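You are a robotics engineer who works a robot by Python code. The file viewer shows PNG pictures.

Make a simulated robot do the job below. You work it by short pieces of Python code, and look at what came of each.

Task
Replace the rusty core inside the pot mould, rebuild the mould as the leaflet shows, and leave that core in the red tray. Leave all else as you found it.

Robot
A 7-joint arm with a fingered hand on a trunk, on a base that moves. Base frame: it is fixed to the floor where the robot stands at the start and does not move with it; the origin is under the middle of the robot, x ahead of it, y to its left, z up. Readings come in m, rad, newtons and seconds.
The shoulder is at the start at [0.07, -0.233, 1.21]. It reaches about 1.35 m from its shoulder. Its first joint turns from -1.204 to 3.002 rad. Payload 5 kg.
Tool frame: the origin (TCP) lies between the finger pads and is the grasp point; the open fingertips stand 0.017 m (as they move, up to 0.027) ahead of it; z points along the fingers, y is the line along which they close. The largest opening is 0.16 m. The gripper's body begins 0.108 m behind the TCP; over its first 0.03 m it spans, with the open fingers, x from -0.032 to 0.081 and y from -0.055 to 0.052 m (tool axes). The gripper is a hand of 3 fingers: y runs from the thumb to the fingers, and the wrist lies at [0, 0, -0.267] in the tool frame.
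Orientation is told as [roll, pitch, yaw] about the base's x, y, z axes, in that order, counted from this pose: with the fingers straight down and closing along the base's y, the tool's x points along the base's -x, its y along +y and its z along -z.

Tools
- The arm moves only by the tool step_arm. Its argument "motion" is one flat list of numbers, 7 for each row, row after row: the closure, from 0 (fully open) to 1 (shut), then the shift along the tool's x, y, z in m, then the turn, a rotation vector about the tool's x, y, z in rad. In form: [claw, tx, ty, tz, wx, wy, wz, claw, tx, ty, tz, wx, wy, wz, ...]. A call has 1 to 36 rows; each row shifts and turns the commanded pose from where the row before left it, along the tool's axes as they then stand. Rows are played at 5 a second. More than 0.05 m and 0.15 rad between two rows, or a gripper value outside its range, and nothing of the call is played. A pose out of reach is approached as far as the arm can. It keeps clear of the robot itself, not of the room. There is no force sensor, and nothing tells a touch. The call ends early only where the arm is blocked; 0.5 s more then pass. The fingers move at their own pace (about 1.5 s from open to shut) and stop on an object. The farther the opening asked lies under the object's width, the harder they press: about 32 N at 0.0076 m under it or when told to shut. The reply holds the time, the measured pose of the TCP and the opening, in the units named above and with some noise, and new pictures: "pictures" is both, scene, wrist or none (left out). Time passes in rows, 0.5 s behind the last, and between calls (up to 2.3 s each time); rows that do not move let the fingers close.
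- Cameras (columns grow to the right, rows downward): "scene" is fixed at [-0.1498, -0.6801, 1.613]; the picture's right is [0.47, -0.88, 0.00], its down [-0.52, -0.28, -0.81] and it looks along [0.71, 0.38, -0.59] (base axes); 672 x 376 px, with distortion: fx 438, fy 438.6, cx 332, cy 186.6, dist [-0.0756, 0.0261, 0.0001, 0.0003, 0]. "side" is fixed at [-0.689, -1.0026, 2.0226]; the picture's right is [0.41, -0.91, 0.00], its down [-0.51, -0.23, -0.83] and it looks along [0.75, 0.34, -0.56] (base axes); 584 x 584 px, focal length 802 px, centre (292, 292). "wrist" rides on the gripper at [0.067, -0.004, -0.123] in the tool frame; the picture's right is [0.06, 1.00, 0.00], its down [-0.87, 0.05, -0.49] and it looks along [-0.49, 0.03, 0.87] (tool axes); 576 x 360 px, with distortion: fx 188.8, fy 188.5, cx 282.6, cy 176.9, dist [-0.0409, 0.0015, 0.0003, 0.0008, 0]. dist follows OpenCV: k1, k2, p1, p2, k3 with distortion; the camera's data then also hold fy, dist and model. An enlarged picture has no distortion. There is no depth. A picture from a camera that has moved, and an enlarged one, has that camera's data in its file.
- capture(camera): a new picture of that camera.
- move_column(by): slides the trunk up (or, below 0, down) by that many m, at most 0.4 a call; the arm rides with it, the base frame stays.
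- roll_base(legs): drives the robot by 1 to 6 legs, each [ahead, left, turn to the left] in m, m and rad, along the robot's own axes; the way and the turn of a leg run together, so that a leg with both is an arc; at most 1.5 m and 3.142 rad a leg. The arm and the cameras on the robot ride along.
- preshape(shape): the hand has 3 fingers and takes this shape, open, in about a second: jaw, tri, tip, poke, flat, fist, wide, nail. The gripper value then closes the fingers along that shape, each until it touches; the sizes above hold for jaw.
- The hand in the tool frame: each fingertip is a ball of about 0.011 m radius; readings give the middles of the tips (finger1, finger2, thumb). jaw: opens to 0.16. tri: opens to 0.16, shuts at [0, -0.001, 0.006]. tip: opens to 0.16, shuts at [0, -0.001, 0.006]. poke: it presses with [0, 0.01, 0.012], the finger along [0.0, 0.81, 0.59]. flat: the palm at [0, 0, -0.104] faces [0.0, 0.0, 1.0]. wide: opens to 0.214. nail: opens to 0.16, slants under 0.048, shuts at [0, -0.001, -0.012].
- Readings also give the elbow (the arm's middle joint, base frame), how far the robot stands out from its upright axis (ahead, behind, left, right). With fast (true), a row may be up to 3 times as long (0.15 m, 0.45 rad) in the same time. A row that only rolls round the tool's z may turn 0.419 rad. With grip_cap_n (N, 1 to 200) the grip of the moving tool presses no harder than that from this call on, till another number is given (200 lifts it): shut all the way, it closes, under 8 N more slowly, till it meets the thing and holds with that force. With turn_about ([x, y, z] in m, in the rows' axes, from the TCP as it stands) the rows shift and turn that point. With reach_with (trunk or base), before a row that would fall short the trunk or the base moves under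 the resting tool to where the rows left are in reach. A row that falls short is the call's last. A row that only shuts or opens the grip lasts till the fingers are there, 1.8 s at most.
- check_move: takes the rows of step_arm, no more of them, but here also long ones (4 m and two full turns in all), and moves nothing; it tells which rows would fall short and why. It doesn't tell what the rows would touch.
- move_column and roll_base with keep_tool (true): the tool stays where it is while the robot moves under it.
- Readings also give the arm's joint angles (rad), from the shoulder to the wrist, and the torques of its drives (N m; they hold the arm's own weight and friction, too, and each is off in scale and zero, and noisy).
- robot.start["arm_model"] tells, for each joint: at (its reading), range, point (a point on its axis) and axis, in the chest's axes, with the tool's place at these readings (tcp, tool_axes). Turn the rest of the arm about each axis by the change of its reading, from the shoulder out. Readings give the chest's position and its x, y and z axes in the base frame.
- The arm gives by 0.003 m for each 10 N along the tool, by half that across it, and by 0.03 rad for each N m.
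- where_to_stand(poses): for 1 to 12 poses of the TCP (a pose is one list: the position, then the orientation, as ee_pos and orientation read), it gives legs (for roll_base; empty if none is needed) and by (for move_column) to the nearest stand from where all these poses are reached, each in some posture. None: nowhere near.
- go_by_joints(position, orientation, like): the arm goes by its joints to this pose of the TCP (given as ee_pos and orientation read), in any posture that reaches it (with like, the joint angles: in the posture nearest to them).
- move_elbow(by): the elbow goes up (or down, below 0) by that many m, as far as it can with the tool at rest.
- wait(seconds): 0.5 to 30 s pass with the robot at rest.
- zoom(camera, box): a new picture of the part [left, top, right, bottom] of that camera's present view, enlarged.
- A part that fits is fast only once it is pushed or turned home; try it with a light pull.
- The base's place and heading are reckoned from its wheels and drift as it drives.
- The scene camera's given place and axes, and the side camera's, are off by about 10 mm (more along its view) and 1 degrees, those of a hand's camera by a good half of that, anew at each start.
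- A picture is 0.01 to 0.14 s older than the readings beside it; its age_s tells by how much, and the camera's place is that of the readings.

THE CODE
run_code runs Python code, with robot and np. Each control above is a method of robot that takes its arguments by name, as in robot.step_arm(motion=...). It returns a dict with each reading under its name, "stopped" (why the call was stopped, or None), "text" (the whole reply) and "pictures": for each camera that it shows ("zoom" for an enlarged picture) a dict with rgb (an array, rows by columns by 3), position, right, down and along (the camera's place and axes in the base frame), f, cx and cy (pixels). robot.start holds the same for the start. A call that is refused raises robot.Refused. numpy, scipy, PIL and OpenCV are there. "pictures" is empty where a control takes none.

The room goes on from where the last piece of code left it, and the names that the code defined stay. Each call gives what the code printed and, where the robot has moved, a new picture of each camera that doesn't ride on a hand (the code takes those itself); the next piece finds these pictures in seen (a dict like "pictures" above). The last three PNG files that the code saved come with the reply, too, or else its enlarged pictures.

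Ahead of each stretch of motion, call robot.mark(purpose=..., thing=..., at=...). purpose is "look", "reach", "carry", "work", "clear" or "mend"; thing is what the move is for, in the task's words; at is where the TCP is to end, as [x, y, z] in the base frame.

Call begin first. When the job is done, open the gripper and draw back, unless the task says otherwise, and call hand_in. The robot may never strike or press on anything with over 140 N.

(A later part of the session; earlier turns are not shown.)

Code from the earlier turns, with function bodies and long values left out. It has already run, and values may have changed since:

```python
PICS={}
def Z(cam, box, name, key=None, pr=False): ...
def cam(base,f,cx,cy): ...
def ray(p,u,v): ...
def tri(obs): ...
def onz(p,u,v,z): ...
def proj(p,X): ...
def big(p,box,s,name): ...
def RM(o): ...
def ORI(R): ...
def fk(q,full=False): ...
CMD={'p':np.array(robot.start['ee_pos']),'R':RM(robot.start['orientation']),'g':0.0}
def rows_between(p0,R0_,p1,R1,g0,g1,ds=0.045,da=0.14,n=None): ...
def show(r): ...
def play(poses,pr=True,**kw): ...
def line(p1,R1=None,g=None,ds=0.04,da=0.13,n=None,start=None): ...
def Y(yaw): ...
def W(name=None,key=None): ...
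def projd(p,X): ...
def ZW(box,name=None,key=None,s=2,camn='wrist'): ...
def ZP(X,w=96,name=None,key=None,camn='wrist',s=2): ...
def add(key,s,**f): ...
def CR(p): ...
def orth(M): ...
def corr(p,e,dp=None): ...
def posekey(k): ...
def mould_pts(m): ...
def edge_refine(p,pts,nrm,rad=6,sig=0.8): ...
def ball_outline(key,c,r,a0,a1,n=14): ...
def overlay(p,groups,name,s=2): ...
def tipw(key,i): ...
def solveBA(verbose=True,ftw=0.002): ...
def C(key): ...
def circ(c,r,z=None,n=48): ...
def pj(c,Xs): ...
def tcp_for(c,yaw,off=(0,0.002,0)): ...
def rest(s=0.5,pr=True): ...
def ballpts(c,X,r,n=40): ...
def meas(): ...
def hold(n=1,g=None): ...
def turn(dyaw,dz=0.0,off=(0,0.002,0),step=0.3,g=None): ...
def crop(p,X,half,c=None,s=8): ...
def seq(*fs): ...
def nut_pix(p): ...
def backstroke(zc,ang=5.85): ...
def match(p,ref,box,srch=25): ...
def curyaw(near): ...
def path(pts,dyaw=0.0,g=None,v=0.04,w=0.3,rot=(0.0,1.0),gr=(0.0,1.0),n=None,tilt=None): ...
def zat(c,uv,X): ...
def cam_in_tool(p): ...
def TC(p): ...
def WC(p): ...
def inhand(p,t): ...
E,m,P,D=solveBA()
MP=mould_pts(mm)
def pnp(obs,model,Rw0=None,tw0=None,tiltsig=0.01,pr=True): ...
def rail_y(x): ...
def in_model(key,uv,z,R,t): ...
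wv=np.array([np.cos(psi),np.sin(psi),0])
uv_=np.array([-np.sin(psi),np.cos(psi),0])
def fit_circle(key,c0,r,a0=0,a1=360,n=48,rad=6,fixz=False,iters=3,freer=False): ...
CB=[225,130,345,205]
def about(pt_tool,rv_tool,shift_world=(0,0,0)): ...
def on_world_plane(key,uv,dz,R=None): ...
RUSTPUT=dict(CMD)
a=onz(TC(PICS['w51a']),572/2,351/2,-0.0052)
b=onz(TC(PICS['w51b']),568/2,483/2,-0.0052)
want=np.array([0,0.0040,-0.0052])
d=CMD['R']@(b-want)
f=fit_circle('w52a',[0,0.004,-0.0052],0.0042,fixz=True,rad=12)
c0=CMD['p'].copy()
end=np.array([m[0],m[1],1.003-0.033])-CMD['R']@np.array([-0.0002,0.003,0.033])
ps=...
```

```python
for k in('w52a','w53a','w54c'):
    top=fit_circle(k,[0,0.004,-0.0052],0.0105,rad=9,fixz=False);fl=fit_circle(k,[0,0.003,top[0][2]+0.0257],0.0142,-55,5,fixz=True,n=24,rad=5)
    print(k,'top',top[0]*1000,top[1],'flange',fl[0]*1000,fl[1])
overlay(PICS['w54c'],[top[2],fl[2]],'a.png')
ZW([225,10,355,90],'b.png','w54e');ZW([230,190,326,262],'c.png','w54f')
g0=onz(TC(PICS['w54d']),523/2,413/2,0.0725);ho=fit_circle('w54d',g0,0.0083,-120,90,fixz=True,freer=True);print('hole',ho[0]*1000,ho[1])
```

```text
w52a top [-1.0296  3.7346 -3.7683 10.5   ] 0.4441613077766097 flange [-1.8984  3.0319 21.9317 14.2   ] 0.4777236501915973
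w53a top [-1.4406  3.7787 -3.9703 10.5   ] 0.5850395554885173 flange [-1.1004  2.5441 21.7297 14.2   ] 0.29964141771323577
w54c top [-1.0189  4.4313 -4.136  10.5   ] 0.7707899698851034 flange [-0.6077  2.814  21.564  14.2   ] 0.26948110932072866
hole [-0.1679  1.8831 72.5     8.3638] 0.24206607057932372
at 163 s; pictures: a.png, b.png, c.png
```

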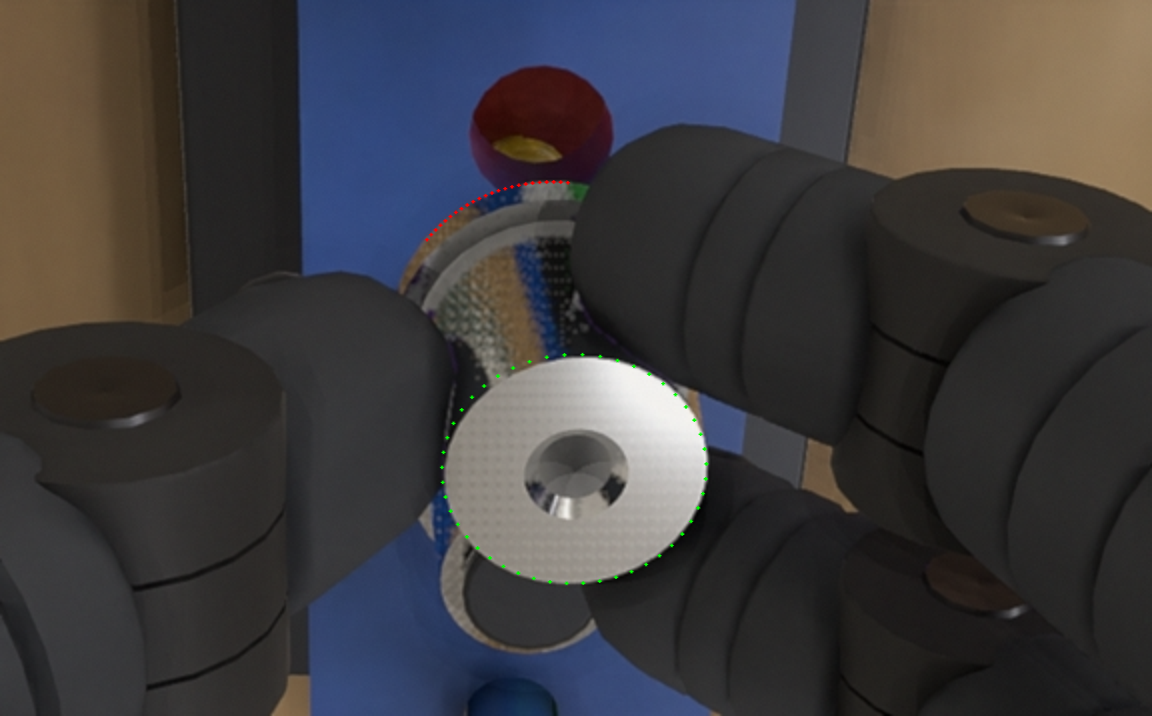

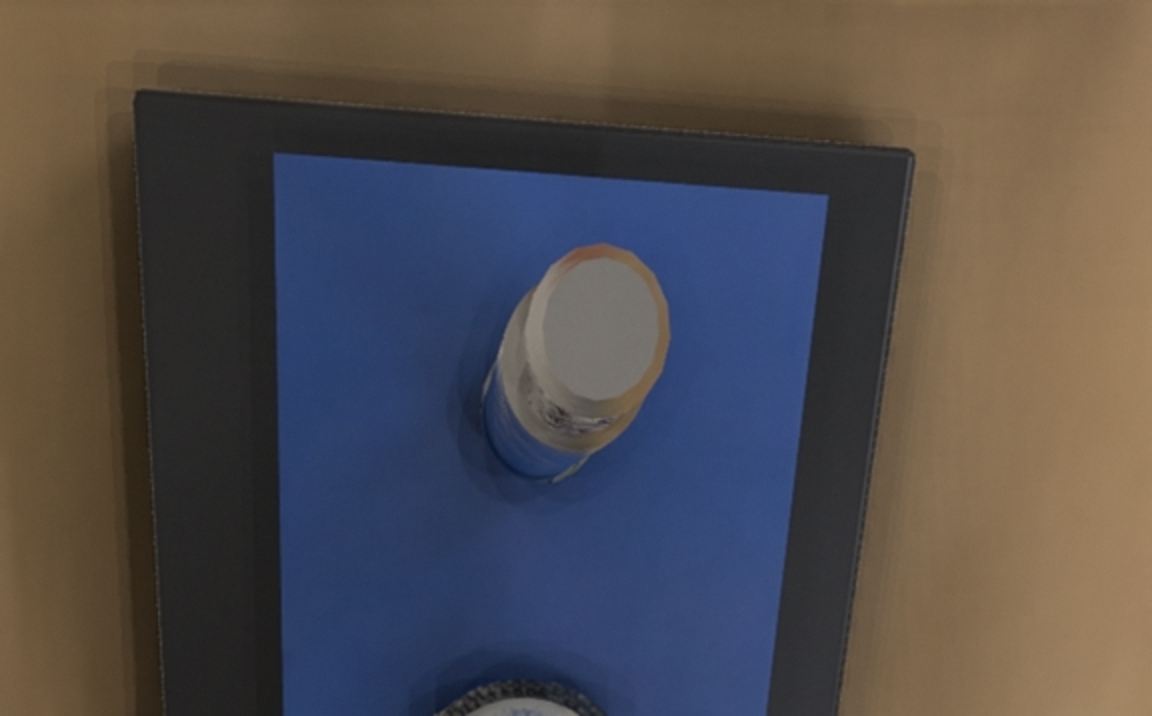

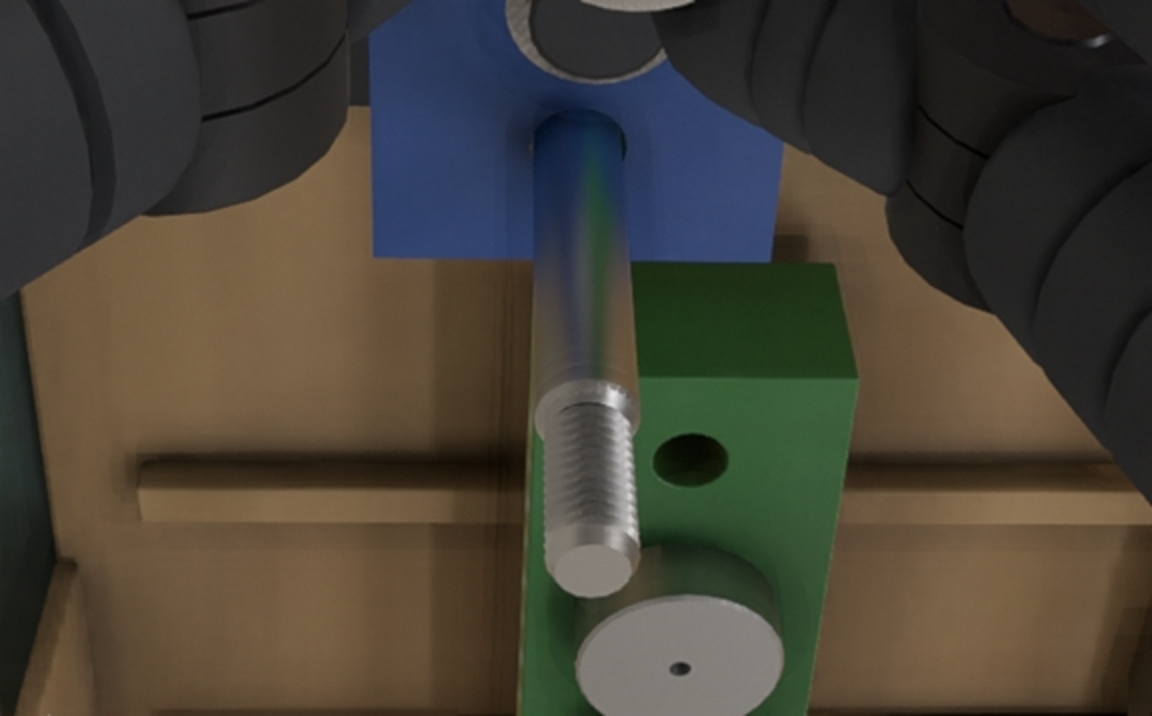

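```python
ob=[('w54e','bl_br',(273,153)),('w54e','bl_fr',(828,196)),('w54e','studR',(600,329)),('w54f','bl_bl',(373,256)),('w54f','bl_fl',(771,262)),('w54f','studL',(592,571)),('w54e','b_br',(134,90)),('w54e','b_fr',(914,151))]
R_,t_=pnp(ob,MP)
H=in_model('w54d',(523,413),0.9305,R_,t_);print('hole in mould frame',H,'in tool',R_@H+t_)
SH=np.array([-0.0003,0.0022,0.031]);shm=R_.T@(SH-t_);print('shank in mould frame',shm)
d=wv*(H-shm)[0]+uv_*(H-shm)[1];print(d*1000)
p1,R1=about(SH,[-0.022,0,0],d+[0,0,-(shm[2]-0.9305-0.003)])
r=play(seq(lambda:line(p1+[0,0,0.008],R1,n=3),lambda:line(p1,n=2),lambda:hold(2)))
ZW(CB,'a.png','w55c');ZW([225,10,355,90],None,'w55e');ZW([230,200,326,272],None,'w55f')
ZW([292,128,328,160],'b.png','sc55',camn='scene')
```

```text
pnp: offset from prior (as seen from the command) mm [-0.12 -0.21  0.85] rot mrad [-3.4  2.3  3.7] res px [ 2.8  0.3 -5.2 -1.2  0.2  0.3  2.4  1.5 -4.4 -0.2  1.2  0.9  1.7 -0.7
  1.1 -1. ]
hole in mould frame [-0.0001 -0.0004  0.9305] in tool [0.0004 0.0018 0.0717]
shank in mould frame [0.001  0.0002 0.9712]
[-1.1296 -0.4631 -0.    ]
t 164.6 pos [ 0.8264 -0.0831  0.9658] ori [0.054, 0.0, 1.462] gap 0.0113 stopped None
  err mm [-0.7 -0.4  0.7] rot err [-0.0006 -0.006  -0.0038]
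  tips [[0.0149, 0.0135, 0.0058], [-0.0151, 0.0163, 0.0059], [-0.0003, -0.0152, 0.0046]] 
  q [2.077, 0.335, -2.152, 1.581, -1.182, 0.517, -0.265] tau [57.79, -3.56, 16.41, -6.58, -0.32, -0.17, -0.15] base [-0.0022, -0.0044, -0.003] chest [0.0064, -0.0034, 1.2097]
at 165 s; pictures: scene, side, a.png, b.png
```

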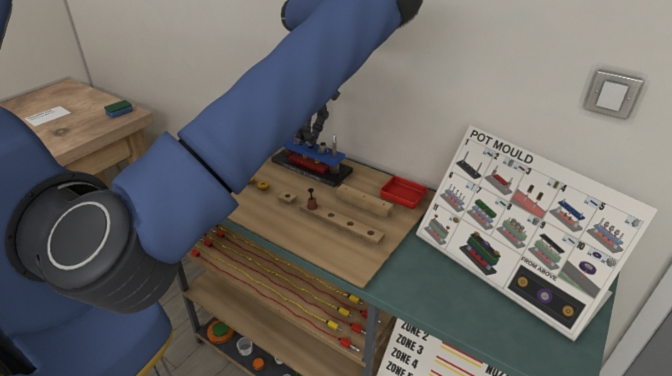

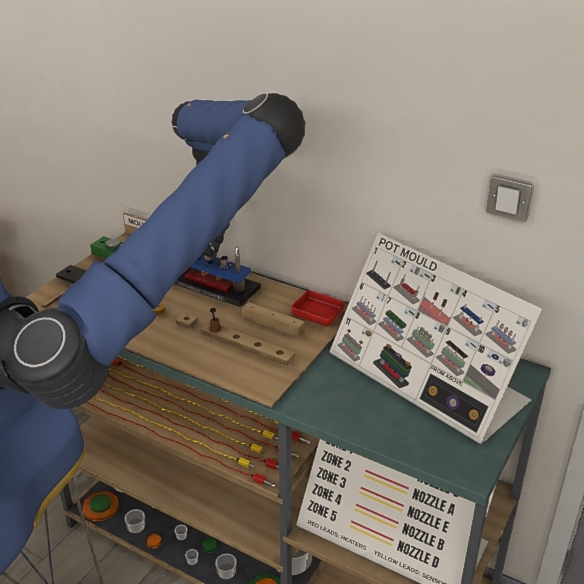

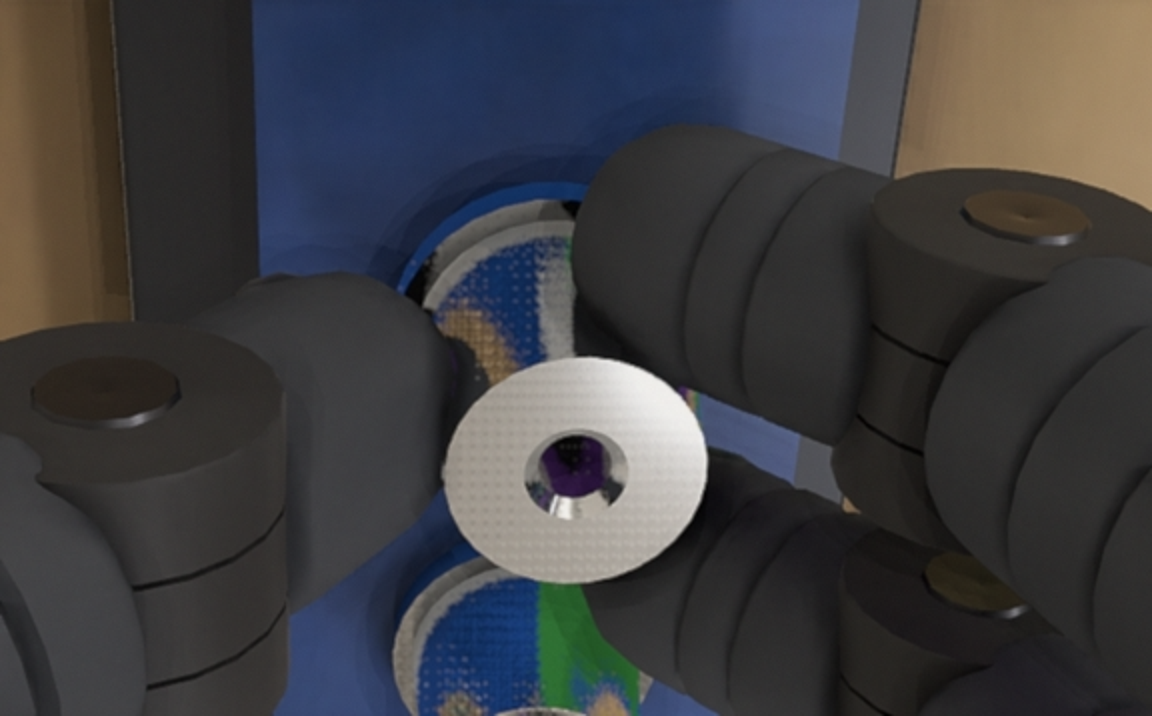

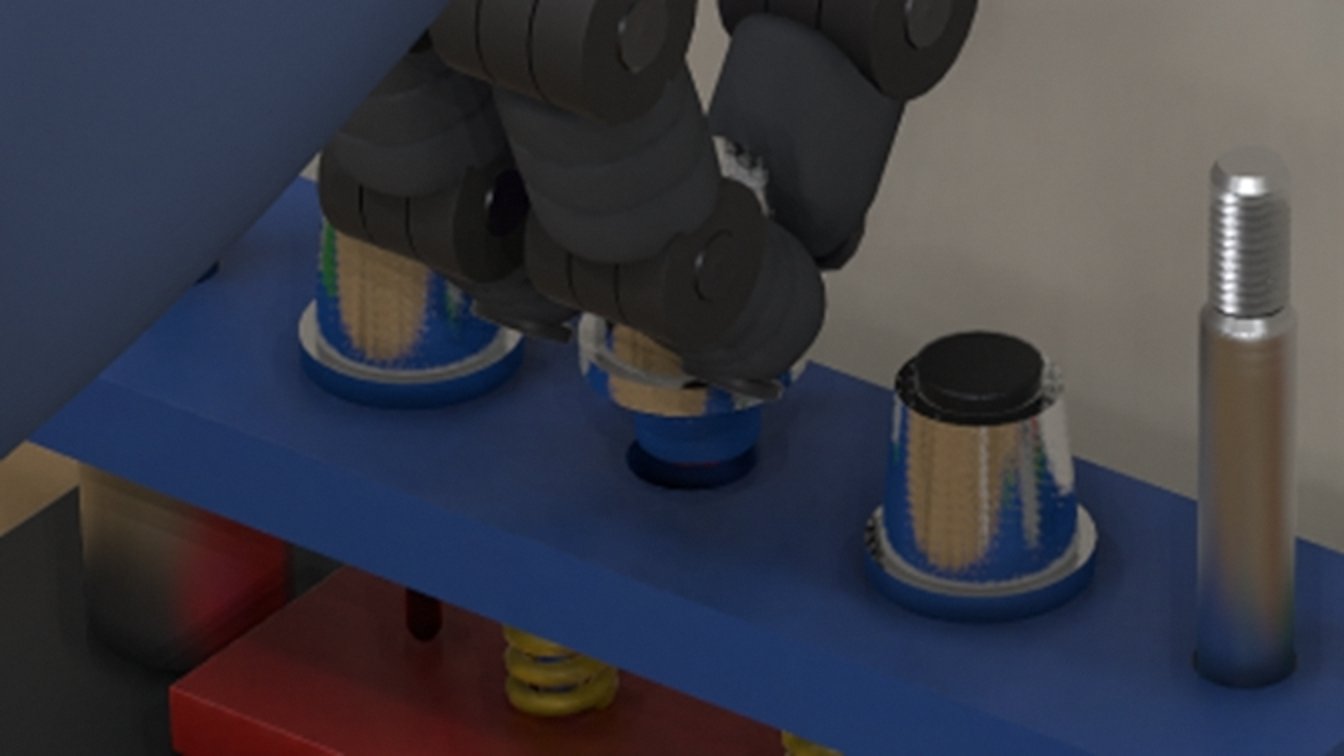

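```python
k='w55c';Rm=RM(PICS[k]['state']['orientation']);dz=0.0345
Lp=on_world_plane(k,(258,230),dz);Rp=on_world_plane(k,(843,140),dz);Rp2=on_world_plane(k,(795,470),dz);sh=Rm@SH
print('width',(Lp-Rp)@wv,(Lp-Rp2)@wv,'centre w',((Lp+Rp)/2-sh)@wv*1000,((Lp+Rp2)/2-sh)@wv*1000)
big(PICS['w55e'],(0,0,576,358),2,'a.png');big(PICS['w55f'],(0,0,576,358),2,'b.png')
```

```text
width 0.055646303038808145 0.05535932482513647 centre w -0.21476265718332122 -0.0712735503474875
at 165 s; pictures: a.png, b.png
```

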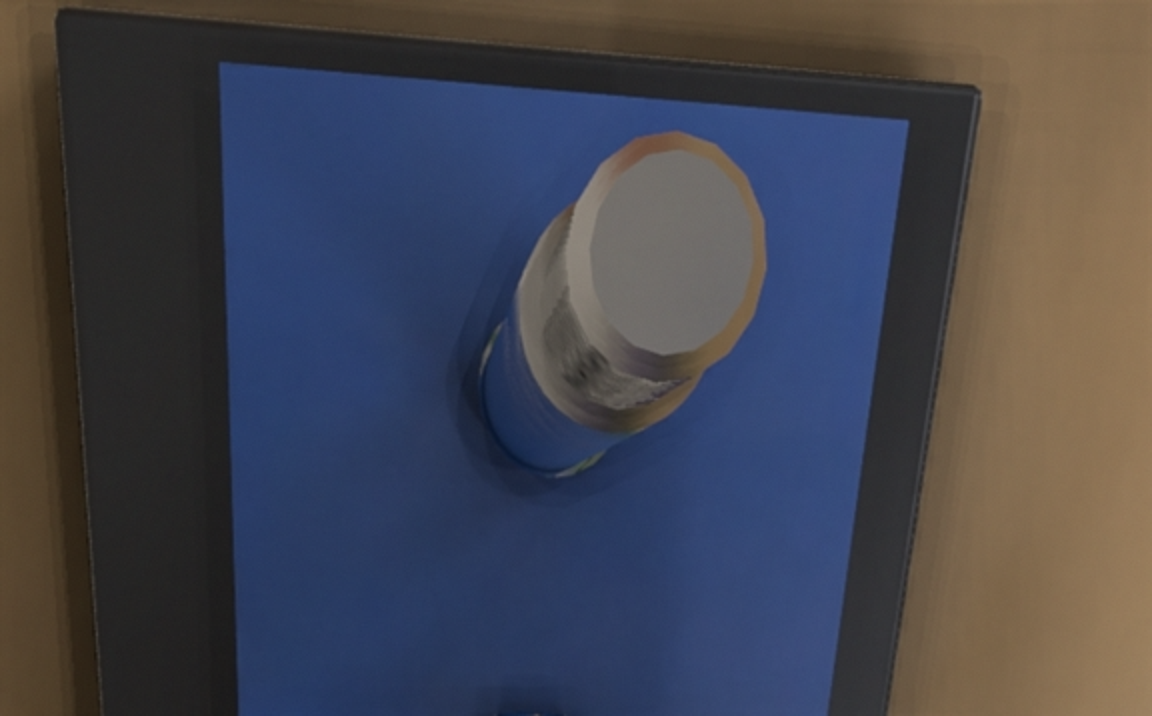

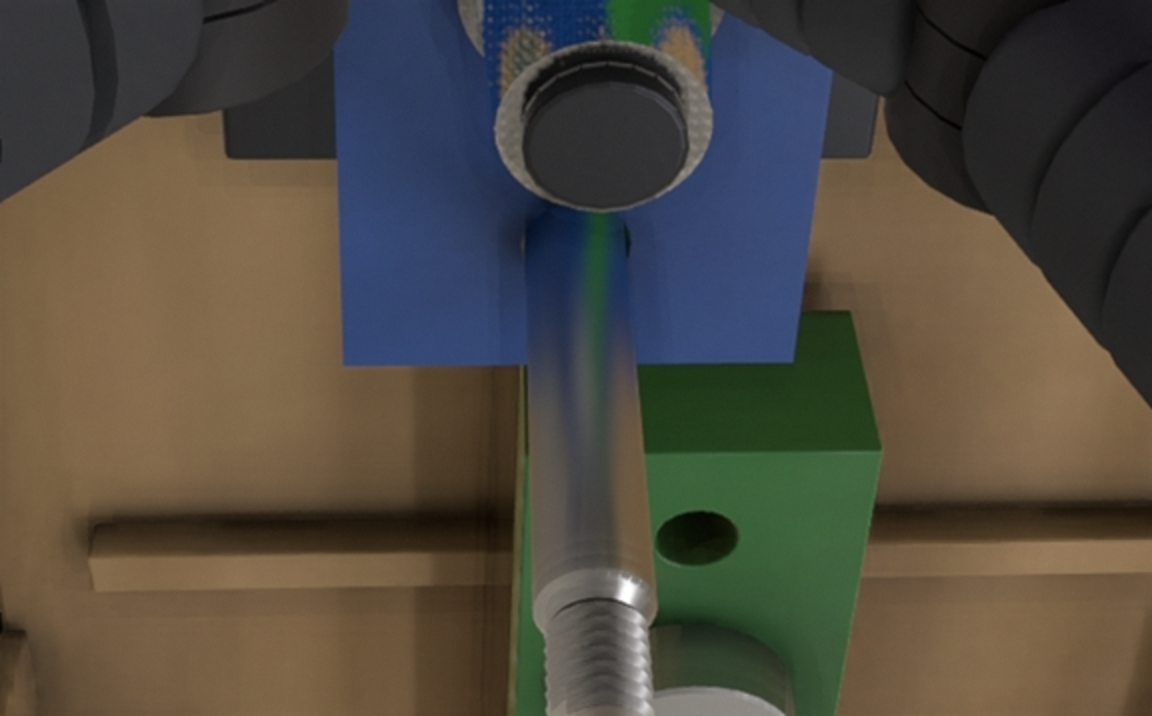

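```python
p1=CMD['p']-wv*0.00015+uv_*0.0008
robot.mark(purpose='work',thing='spare core into its seat',at=[float(x) for x in p1-[0,0,0.0145]])
r=play(seq(lambda:line(p1-[0,0,0.001],n=1),lambda:line(p1-[0,0,0.0148],n=5),lambda:hold(1)))
ZW(CB,'a.png','w56c')
ZW([292,128,328,160],'b.png','sc56',camn='scene')
```

```text
t 166.1 pos [ 0.827  -0.0815  0.9516] ori [0.054, 0.0, 1.462] gap 0.0113 stopped None
  err mm [-0.   0.4  1.3] rot err [-0.0006 -0.006  -0.0038]
  tips [[0.0149, 0.0135, 0.0058], [-0.0155, 0.0154, 0.0057], [-0.0003, -0.0152, 0.0046]] 
  q [2.058, 0.335, -2.154, 1.581, -1.171, 0.499, -0.262] tau [57.21, -2.5, 15.58, -6.14, -0.05, -0.34, -0.14] base [-0.0022, -0.0044, -0.003] chest [0.0063, -0.0034, 1.2097]
at 166 s; pictures: scene, side, a.png, b.png
```

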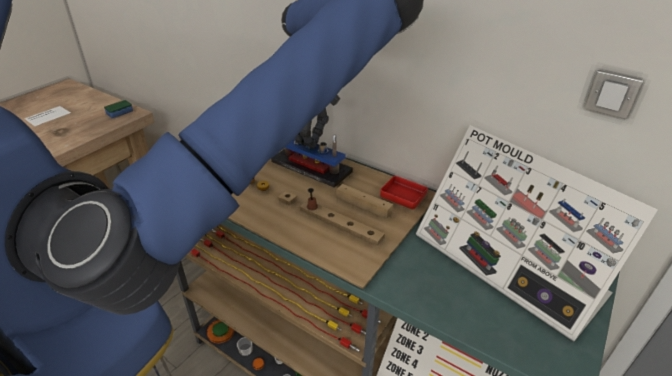

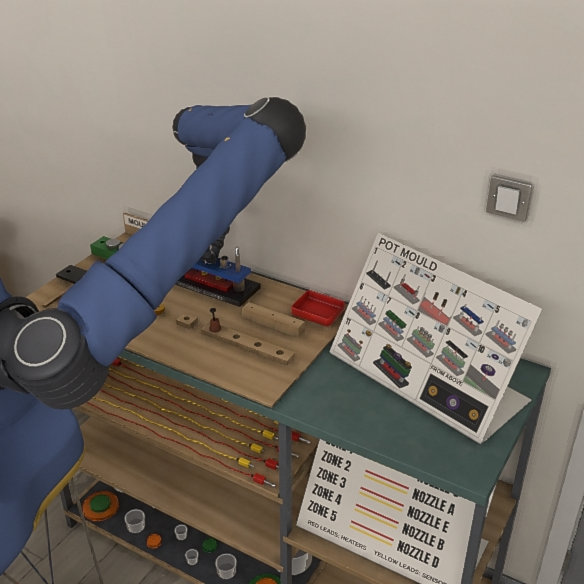

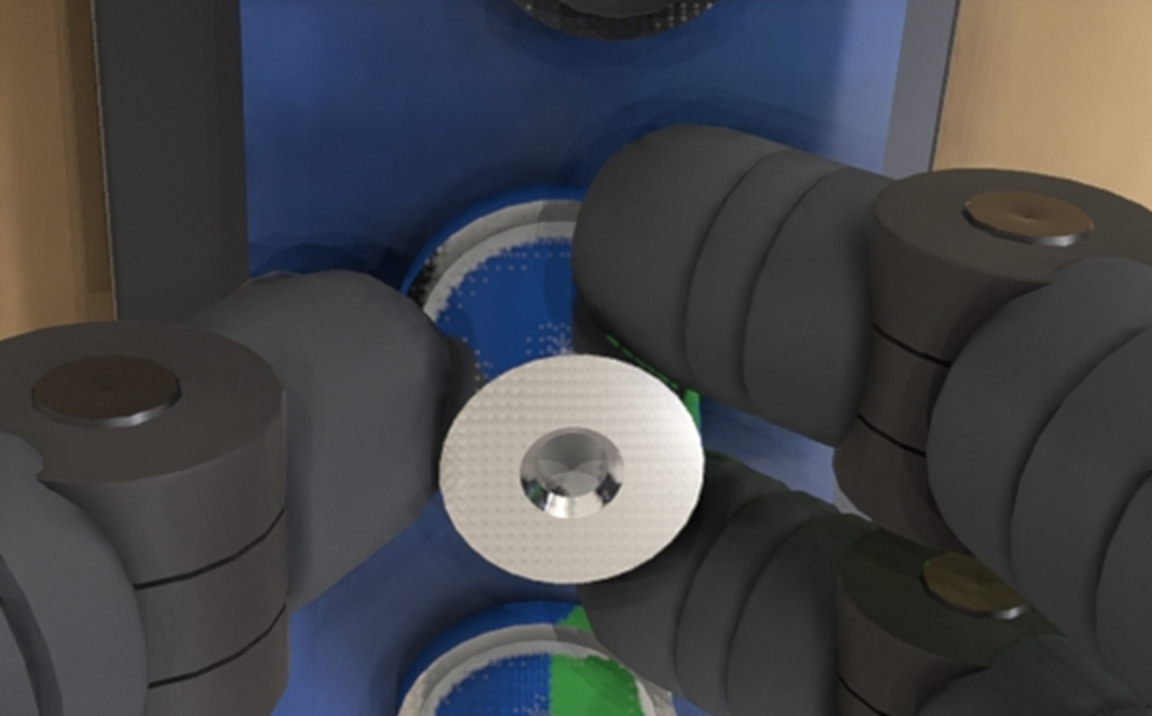

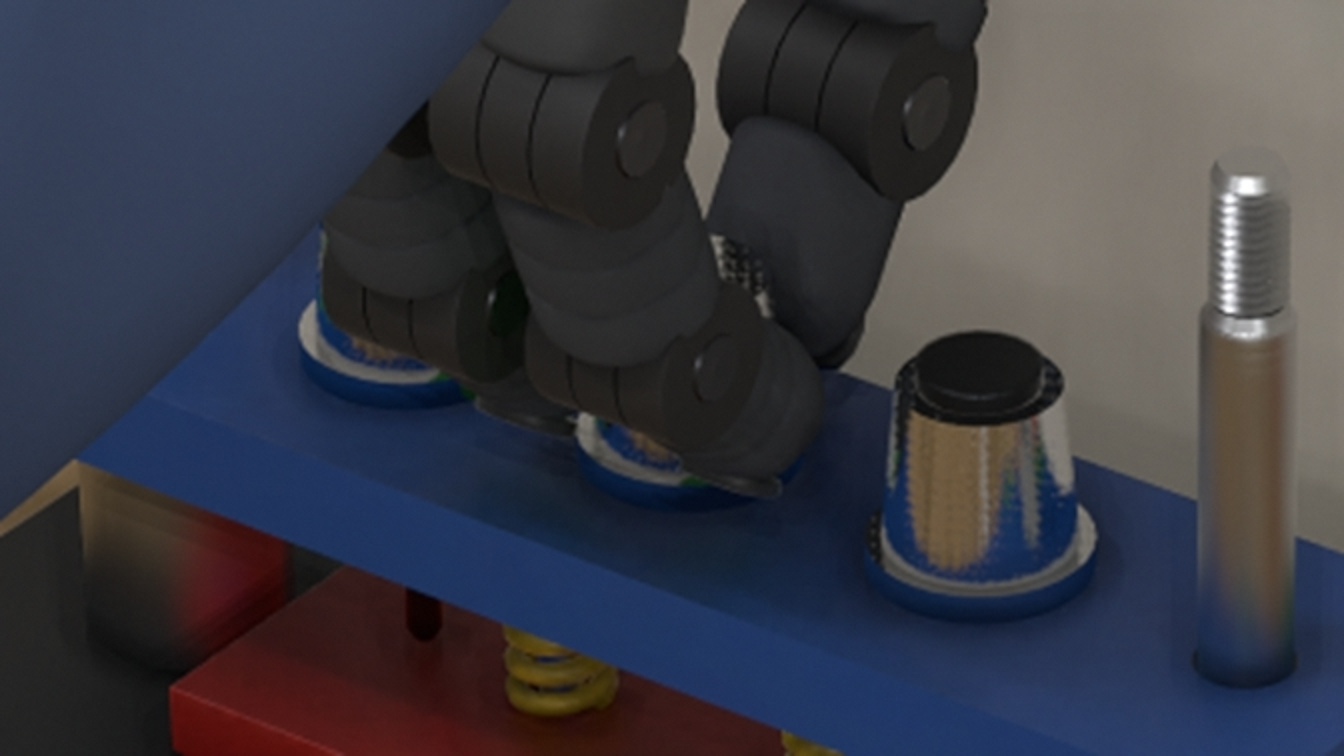

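```python
robot.mark(purpose='clear',thing='new core in the pot mould',at=[float(x) for x in CMD['p']+[0,0,0.03]])
r=play(hold(1,0.76),pr=False)
ZW(CB,None,'w57c');NEWCORE=dict(CMD)
# pin head, from the picture at the rusty core's release
f=fit_circle('w51a',onz(TC(PICS['w51a']),630/2,552/2,-0.038),0.0074,70,290,rad=6);print('head in tool then',f[0]*1000,f[1])
head=RUSTPUT['p']+RUSTPUT['R']@f[0][:3];print(head)
HEAD_T=np.array([0,0.0044,0.0026])
end=np.array([head[0],head[1],head[2]+0.022])-CMD['R']@HEAD_T;c0=CMD['p'].copy()
robot.mark(purpose='reach',thing='ejector pin',at=[float(end[0]),float(end[1]),float(end[2]-0.022)])
ps=seq(lambda:line(c0+[0,0,0.03],n=2),lambda:path([c0+[0,0,0.07],[0.74,-0.11,1.03],end+[0,0,0.05],end],g=0.8,v=0.045))
r=play(ps+[ps[-1]]*2)
ZW([235,120,335,190],'a.png','w58a')
ZW([285,165,345,225],'b.png','sc58',camn='scene');ZW([195,295,235,340],'c.png','sd58',camn='side')
```

```text
head in tool then [  2.7104   7.8637 -40.9957   7.4   ] 0.4676901679650106
[ 0.6372 -0.197   0.9359]
t 170.0 pos [ 0.6407 -0.1971  0.961 ] ori [0.061, -0.005, 1.46] gap 0.0331 stopped None
  err mm [-1.   0.4  0.7] rot err [ 0.0051  0.0005 -0.0058]
  tips [[0.0162, 0.0275, 0.0059], [-0.0149, 0.0264, 0.0063], [0.0005, -0.0287, 0.005]] 
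  q [2.183, 0.668, -2.143, 2.108, -1.192, 0.374, -0.098] tau [45.02, -10.14, 15.31, -4.04, -0.14, -0.16, -0.12] base [-0.0022, -0.0044, -0.003] chest [0.0052, -0.005, 1.2116]
at 170 s; pictures: scene, side, a.png, b.png, c.png
```

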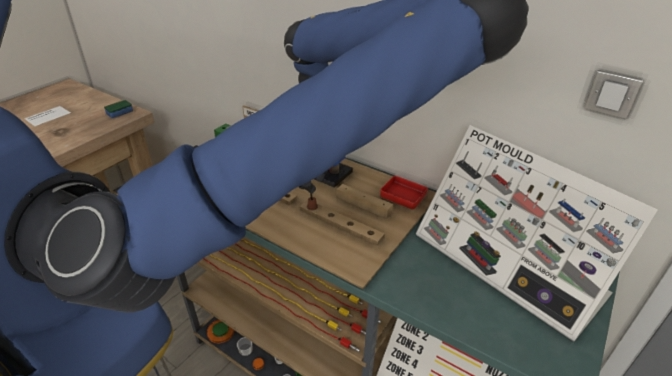

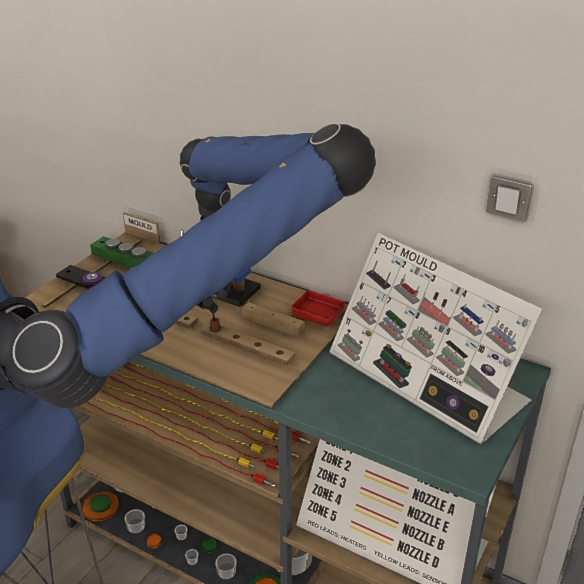

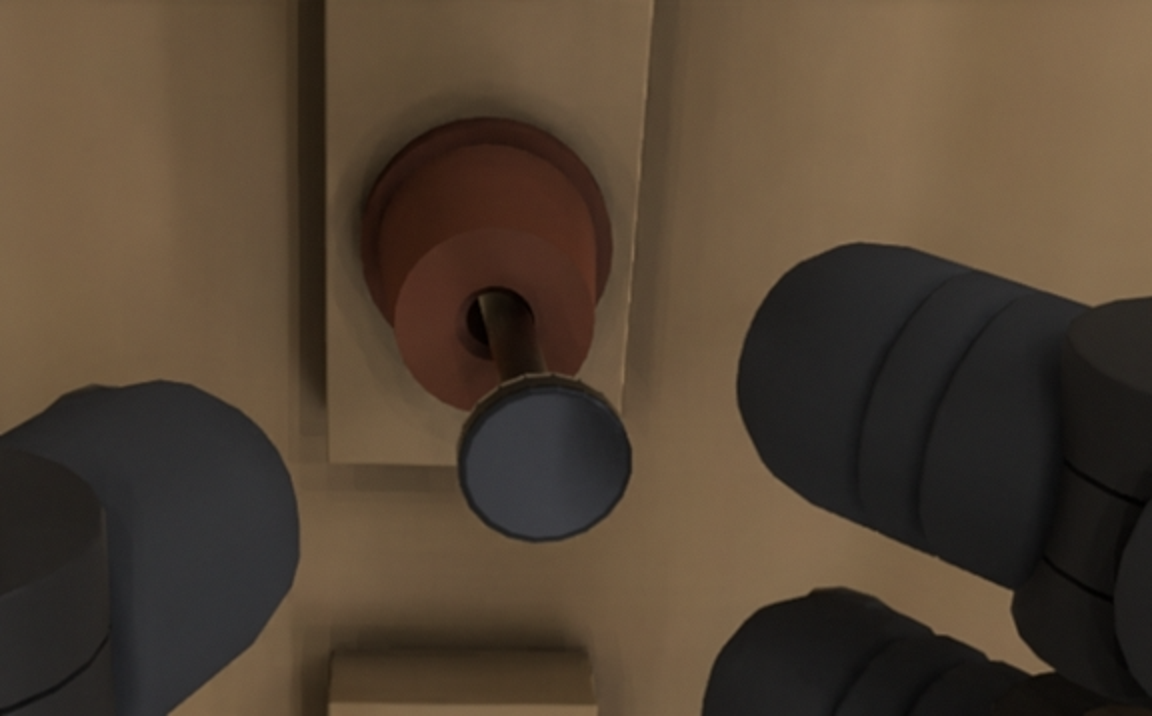

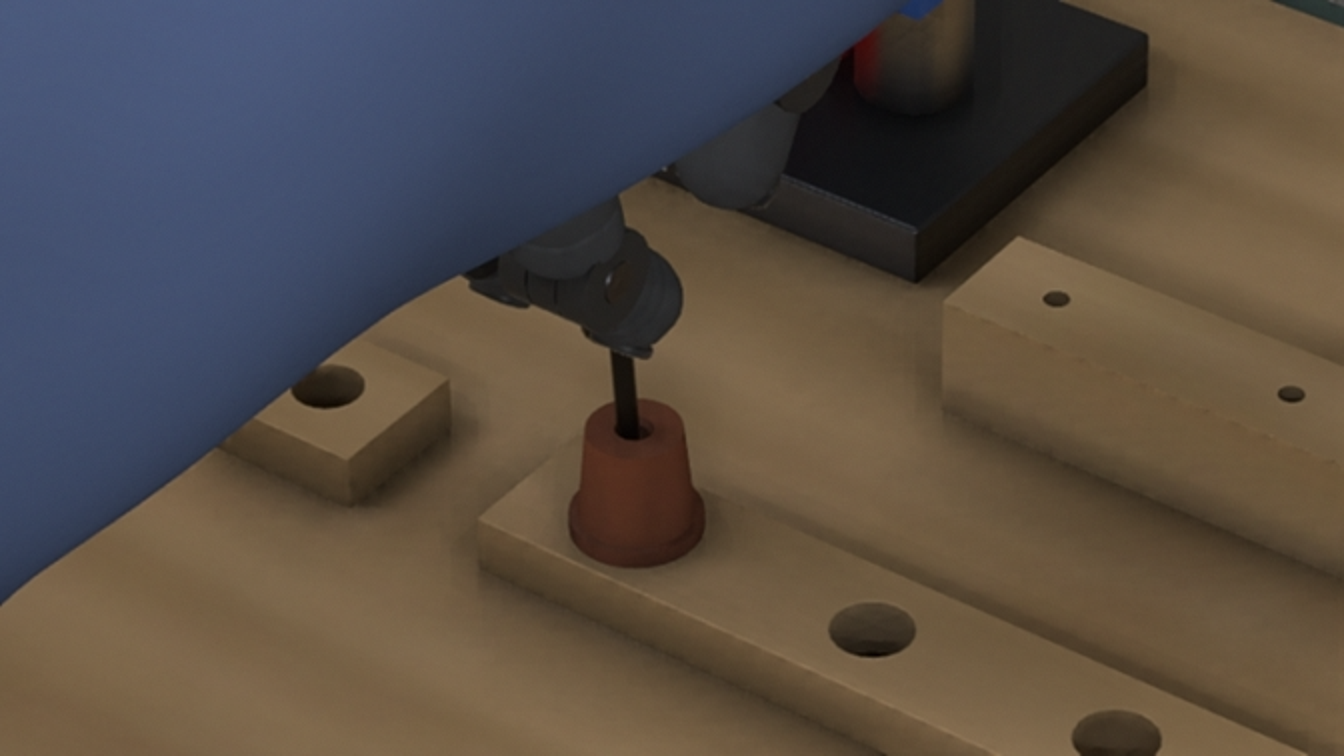

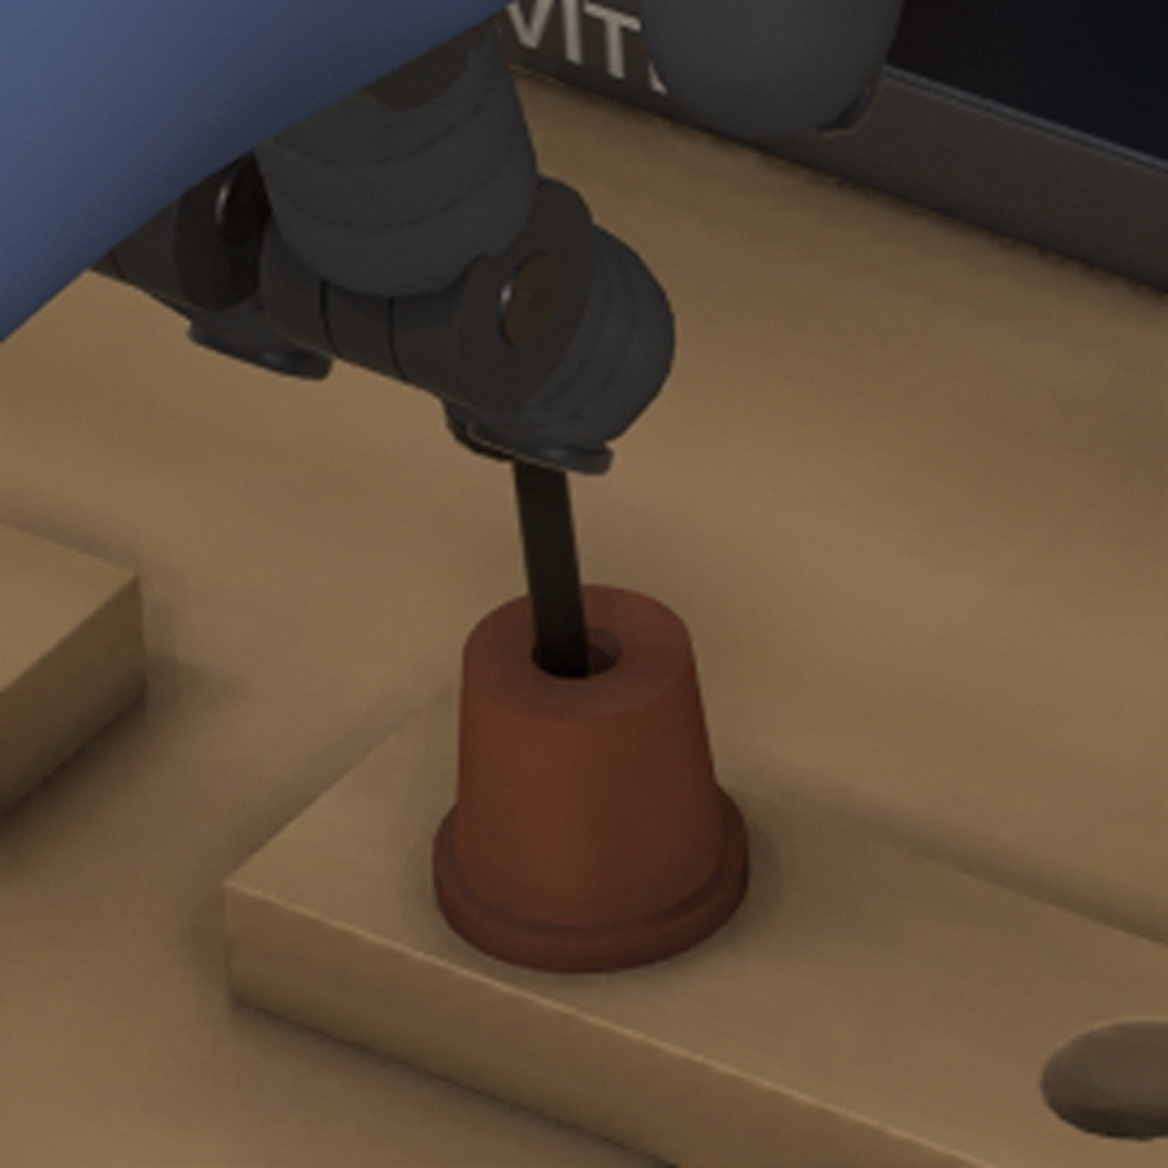

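```python
def depth_from_width(key,u0,u1,v,diam):
    p=PICS[key];c=TC(p);dep=diam*p['f']*2/(u1-u0);o,d=ray(c,(u0+u1)/4,v/2);return o+d*dep/(d@c['along'])
def hwidth(key,u0,u1,v):
    pts=np.array([[u0/2,v/2+dv] for dv in(-3,0,3)]+[[u1/2,v/2+dv] for dv in(-3,0,3)]);N=np.array([[1,0]]*6,float)
    e,_=edge_refine(PICS[key],pts,N,3);return e[:3,0].min()*2,e[3:,0].max()*2
a=hwidth('w45a',468,668,484);b=hwidth('w58a',458,633,460);c_=hwidth('w51a',537,720,545);print(a,b,c_)
for dia in(0.015,0.0152,0.0154):
    print(dia,'w45a',depth_from_width('w45a',*a,484,dia)*1000,'w51a',depth_from_width('w51a',*c_,545,dia)*1000,'w58a',depth_from_width('w58a',*b,460,dia)*1000)
# two-view triangulation anchored on the core's top
rs=[]
for key,uvc,uvh,dz in(('w51a',(572,351),(630,553),-0.0052),('w58a',(495,322),(546,464),0.0606)):
    R=PICS[key]['cmd']['R'];c=TC(PICS[key]);ct=on_world_plane(key,uvc,dz,R);o,d=ray(c,uvh[0]/2,uvh[1]/2);rs.append((R@o-ct,R@d));print(key,'core top from tcp',ct*1000)
A_=sum(np.eye(3)-np.outer(d,d) for o,d in rs);x=np.linalg.solve(A_,sum((np.eye(3)-np.outer(d,d))@o for o,d in rs));print('head over core top',x*1000)
print(fit_circle('w58a',onz(TC(PICS['w58a']),495/2,322/2,0.0606),0.0104,-130,130,rad=4)[:2])
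```

```text
(np.float64(466.0), np.float64(666.0)) (np.float64(457.5), np.float64(632.0)) (np.float64(536.5), np.float64(719.5))
0.015 w45a [  2.2251   3.4924 -11.425 ] w51a [  1.7877   8.0282 -39.786 ] w58a [-1.2894  2.3668 21.646 ]
0.0152 w45a [ 1.3194  3.5653 -9.8814] w51a [  0.8762   8.1616 -38.6205] w58a [-2.242   2.4247 23.6306]
0.0154 w45a [ 0.4137  3.6382 -8.3378] w51a [ -0.0353   8.295  -37.455 ] w58a [-3.1945  2.4826 25.6152]
w51a core top from tcp [-3.855   0.5024  5.2   ]
w58a core top from tcp [ -0.6579   4.4024 -60.6   ]
head over core top [-3.1166  0.5584 33.2303]
(array([-0.0037, -0.0024,  0.0581,  0.0104]), 0.2298270178606608)
at 170 s; pictures: none, as the robot has not moved
```

```python
tgt=CMD['p']+CMD['R']@(np.array([-0.0033,0.0025,0.0259])-HEAD_T)
r=play(seq(lambda:line(tgt,g=0.86,n=3),lambda:hold(2)))
ZW([235,130,335,200],'a.png','w59a')
ZW([285,165,345,225],'b.png','sc59',camn='scene')
```

```text
t 171.4 pos [ 0.6417 -0.1923  0.9379] ori [0.061, -0.005, 1.46] gap 0.0215 stopped None
  err mm [-0.9  2.   1. ] rot err [ 0.0051  0.0005 -0.0058]
  tips [[0.0151, 0.0218, 0.0063], [-0.0146, 0.0219, 0.0076], [0.0, -0.0222, 0.0048]] 
  q [2.145, 0.66, -2.149, 2.105, -1.178, 0.337, -0.093] tau [44.67, -10.63, 15.87, -4.4, -0.24, -0.2, -0.19] base [-0.0022, -0.0044, -0.003] chest [0.0054, -0.0051, 1.2116]
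at 171 s; pictures: scene, side, a.png, b.png
```

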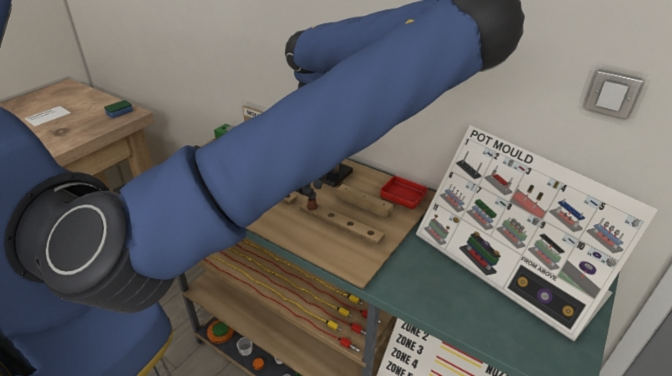

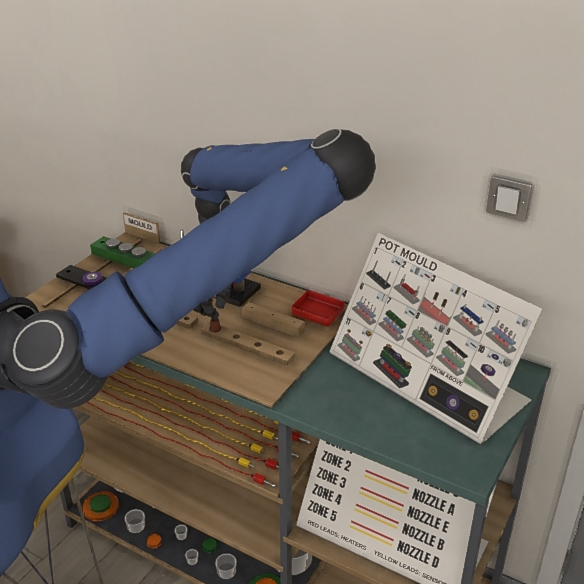

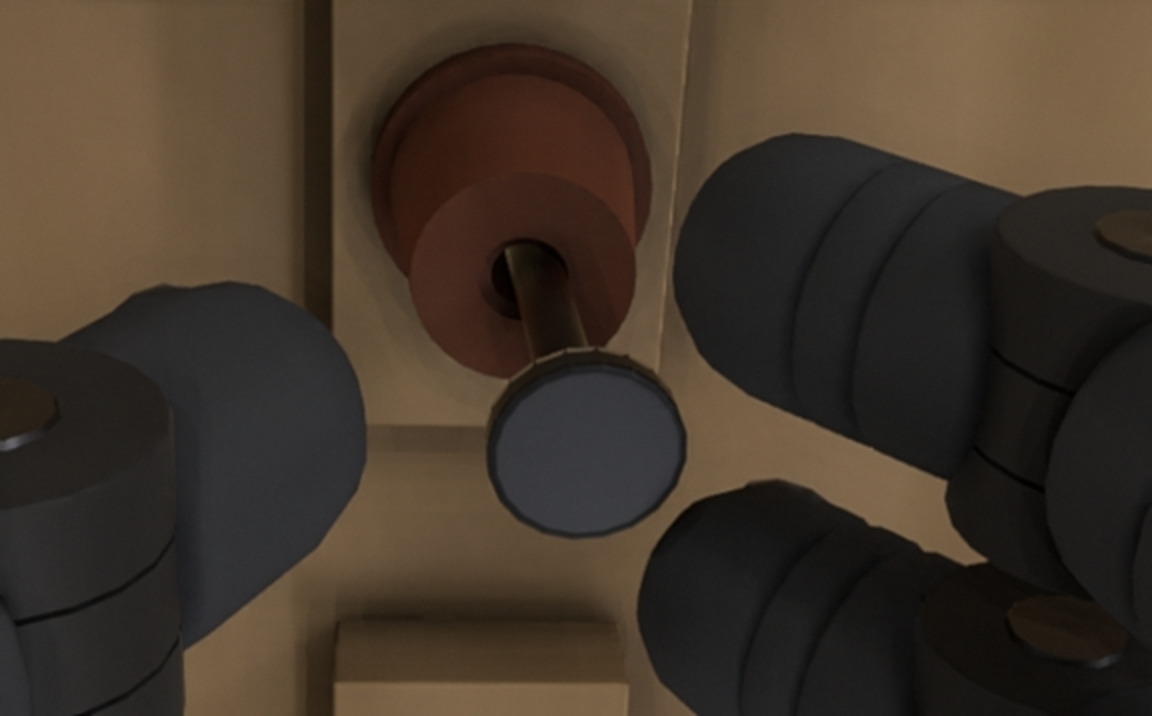

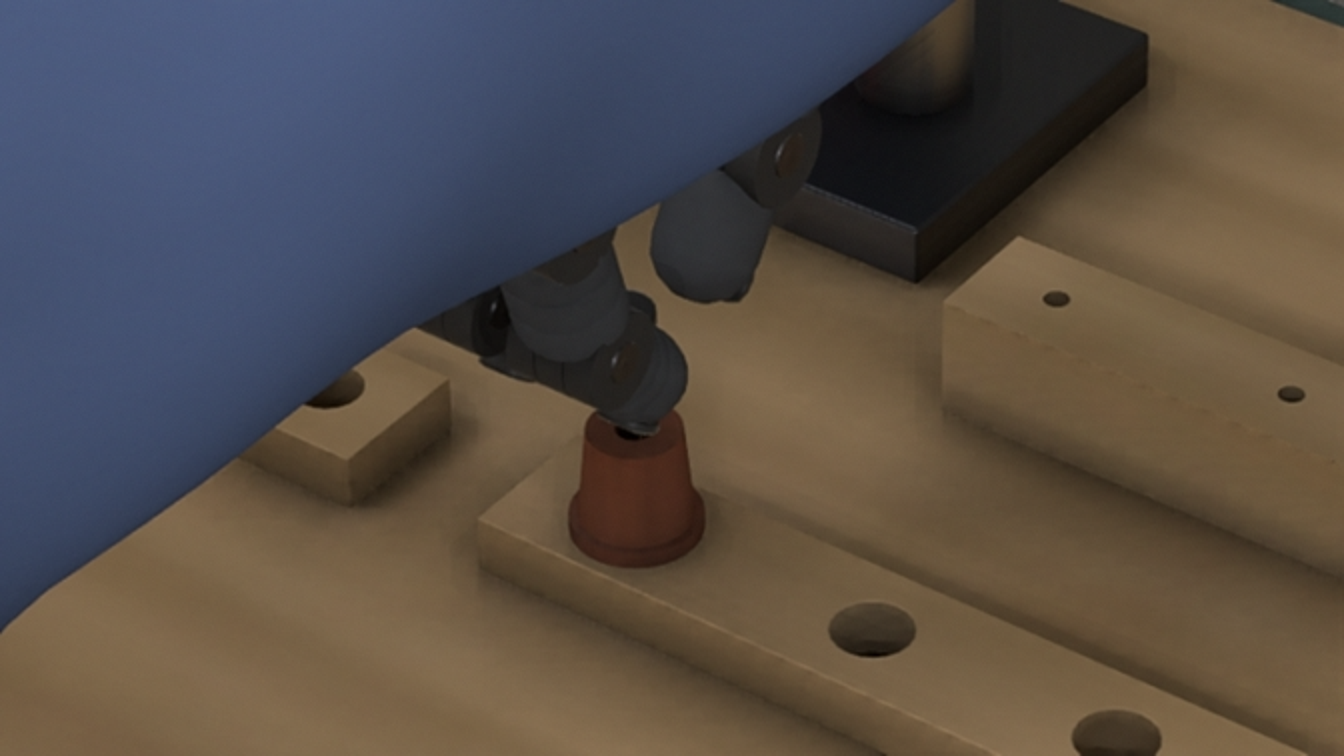

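```python
a=hwidth('w59a',486,687,446);hd=depth_from_width('w59a',*a,446,0.0154);print(a,hd*1000)
f=fit_circle('w59a',onz(TC(PICS['w59a']),522/2,277/2,0.037),0.0104,-130,100,rad=4);print('core top',f[0]*1000,f[1])
Rm=RM(PICS['w59a']['state']['orientation']);dd=Rm@(hd-f[0][:3]);print('head from core top (w,u,z)',dd@wv*1000,dd@uv_*1000,dd[2]*1000)
ct=onz(TC(PICS['w59a']),522/2,277/2,hd[2]+0.0332);dd=Rm@(hd-ct);print(ct*1000,dd@wv*1000,dd@uv_*1000)
```

```text
(np.float64(486.5), np.float64(686.5)) [0.2321 5.4815 3.1506]
core top [ 0.0329  0.5467 34.8455 10.4   ] 0.21706739602928965
head from core top (w,u,z) -2.99492425232334 -0.3458811483399162 31.935433334590556
[-0.2385  0.3284 36.3506] -3.1223243897509474 -0.6242731920025164
at 171 s; pictures: none, as the robot has not moved
```

```python
r=play(seq(lambda:line(CMD['p']+wv*0.0012-[0,0,0.0004],n=1),lambda:hold(1,1.0)),grip_cap_n=10)
ZW([235,130,335,200],'a.png','w60a')
ZW([285,165,345,225],'b.png','sc60',camn='scene')
```

```text
t 173.1 pos [ 0.645  -0.1936  0.9379] ori [0.061, -0.005, 1.462] gap 0.0039 stopped None
  err mm [1.2 0.8 1.4] rot err [ 0.0051  0.0005 -0.0038]
  tips [[0.0153, 0.0098, 0.0053], [-0.015, 0.0121, 0.0065], [0.0003, -0.0124, 0.0041]] 
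  q [2.145, 0.66, -2.149, 2.101, -1.178, 0.337, -0.096] tau [44.26, -9.72, 16.25, -3.31, -0.27, -0.19, -0.07] base [-0.0022, -0.0044, -0.003] chest [0.0054, -0.0051, 1.2116]
at 173 s; pictures: scene, side, a.png, b.png
```

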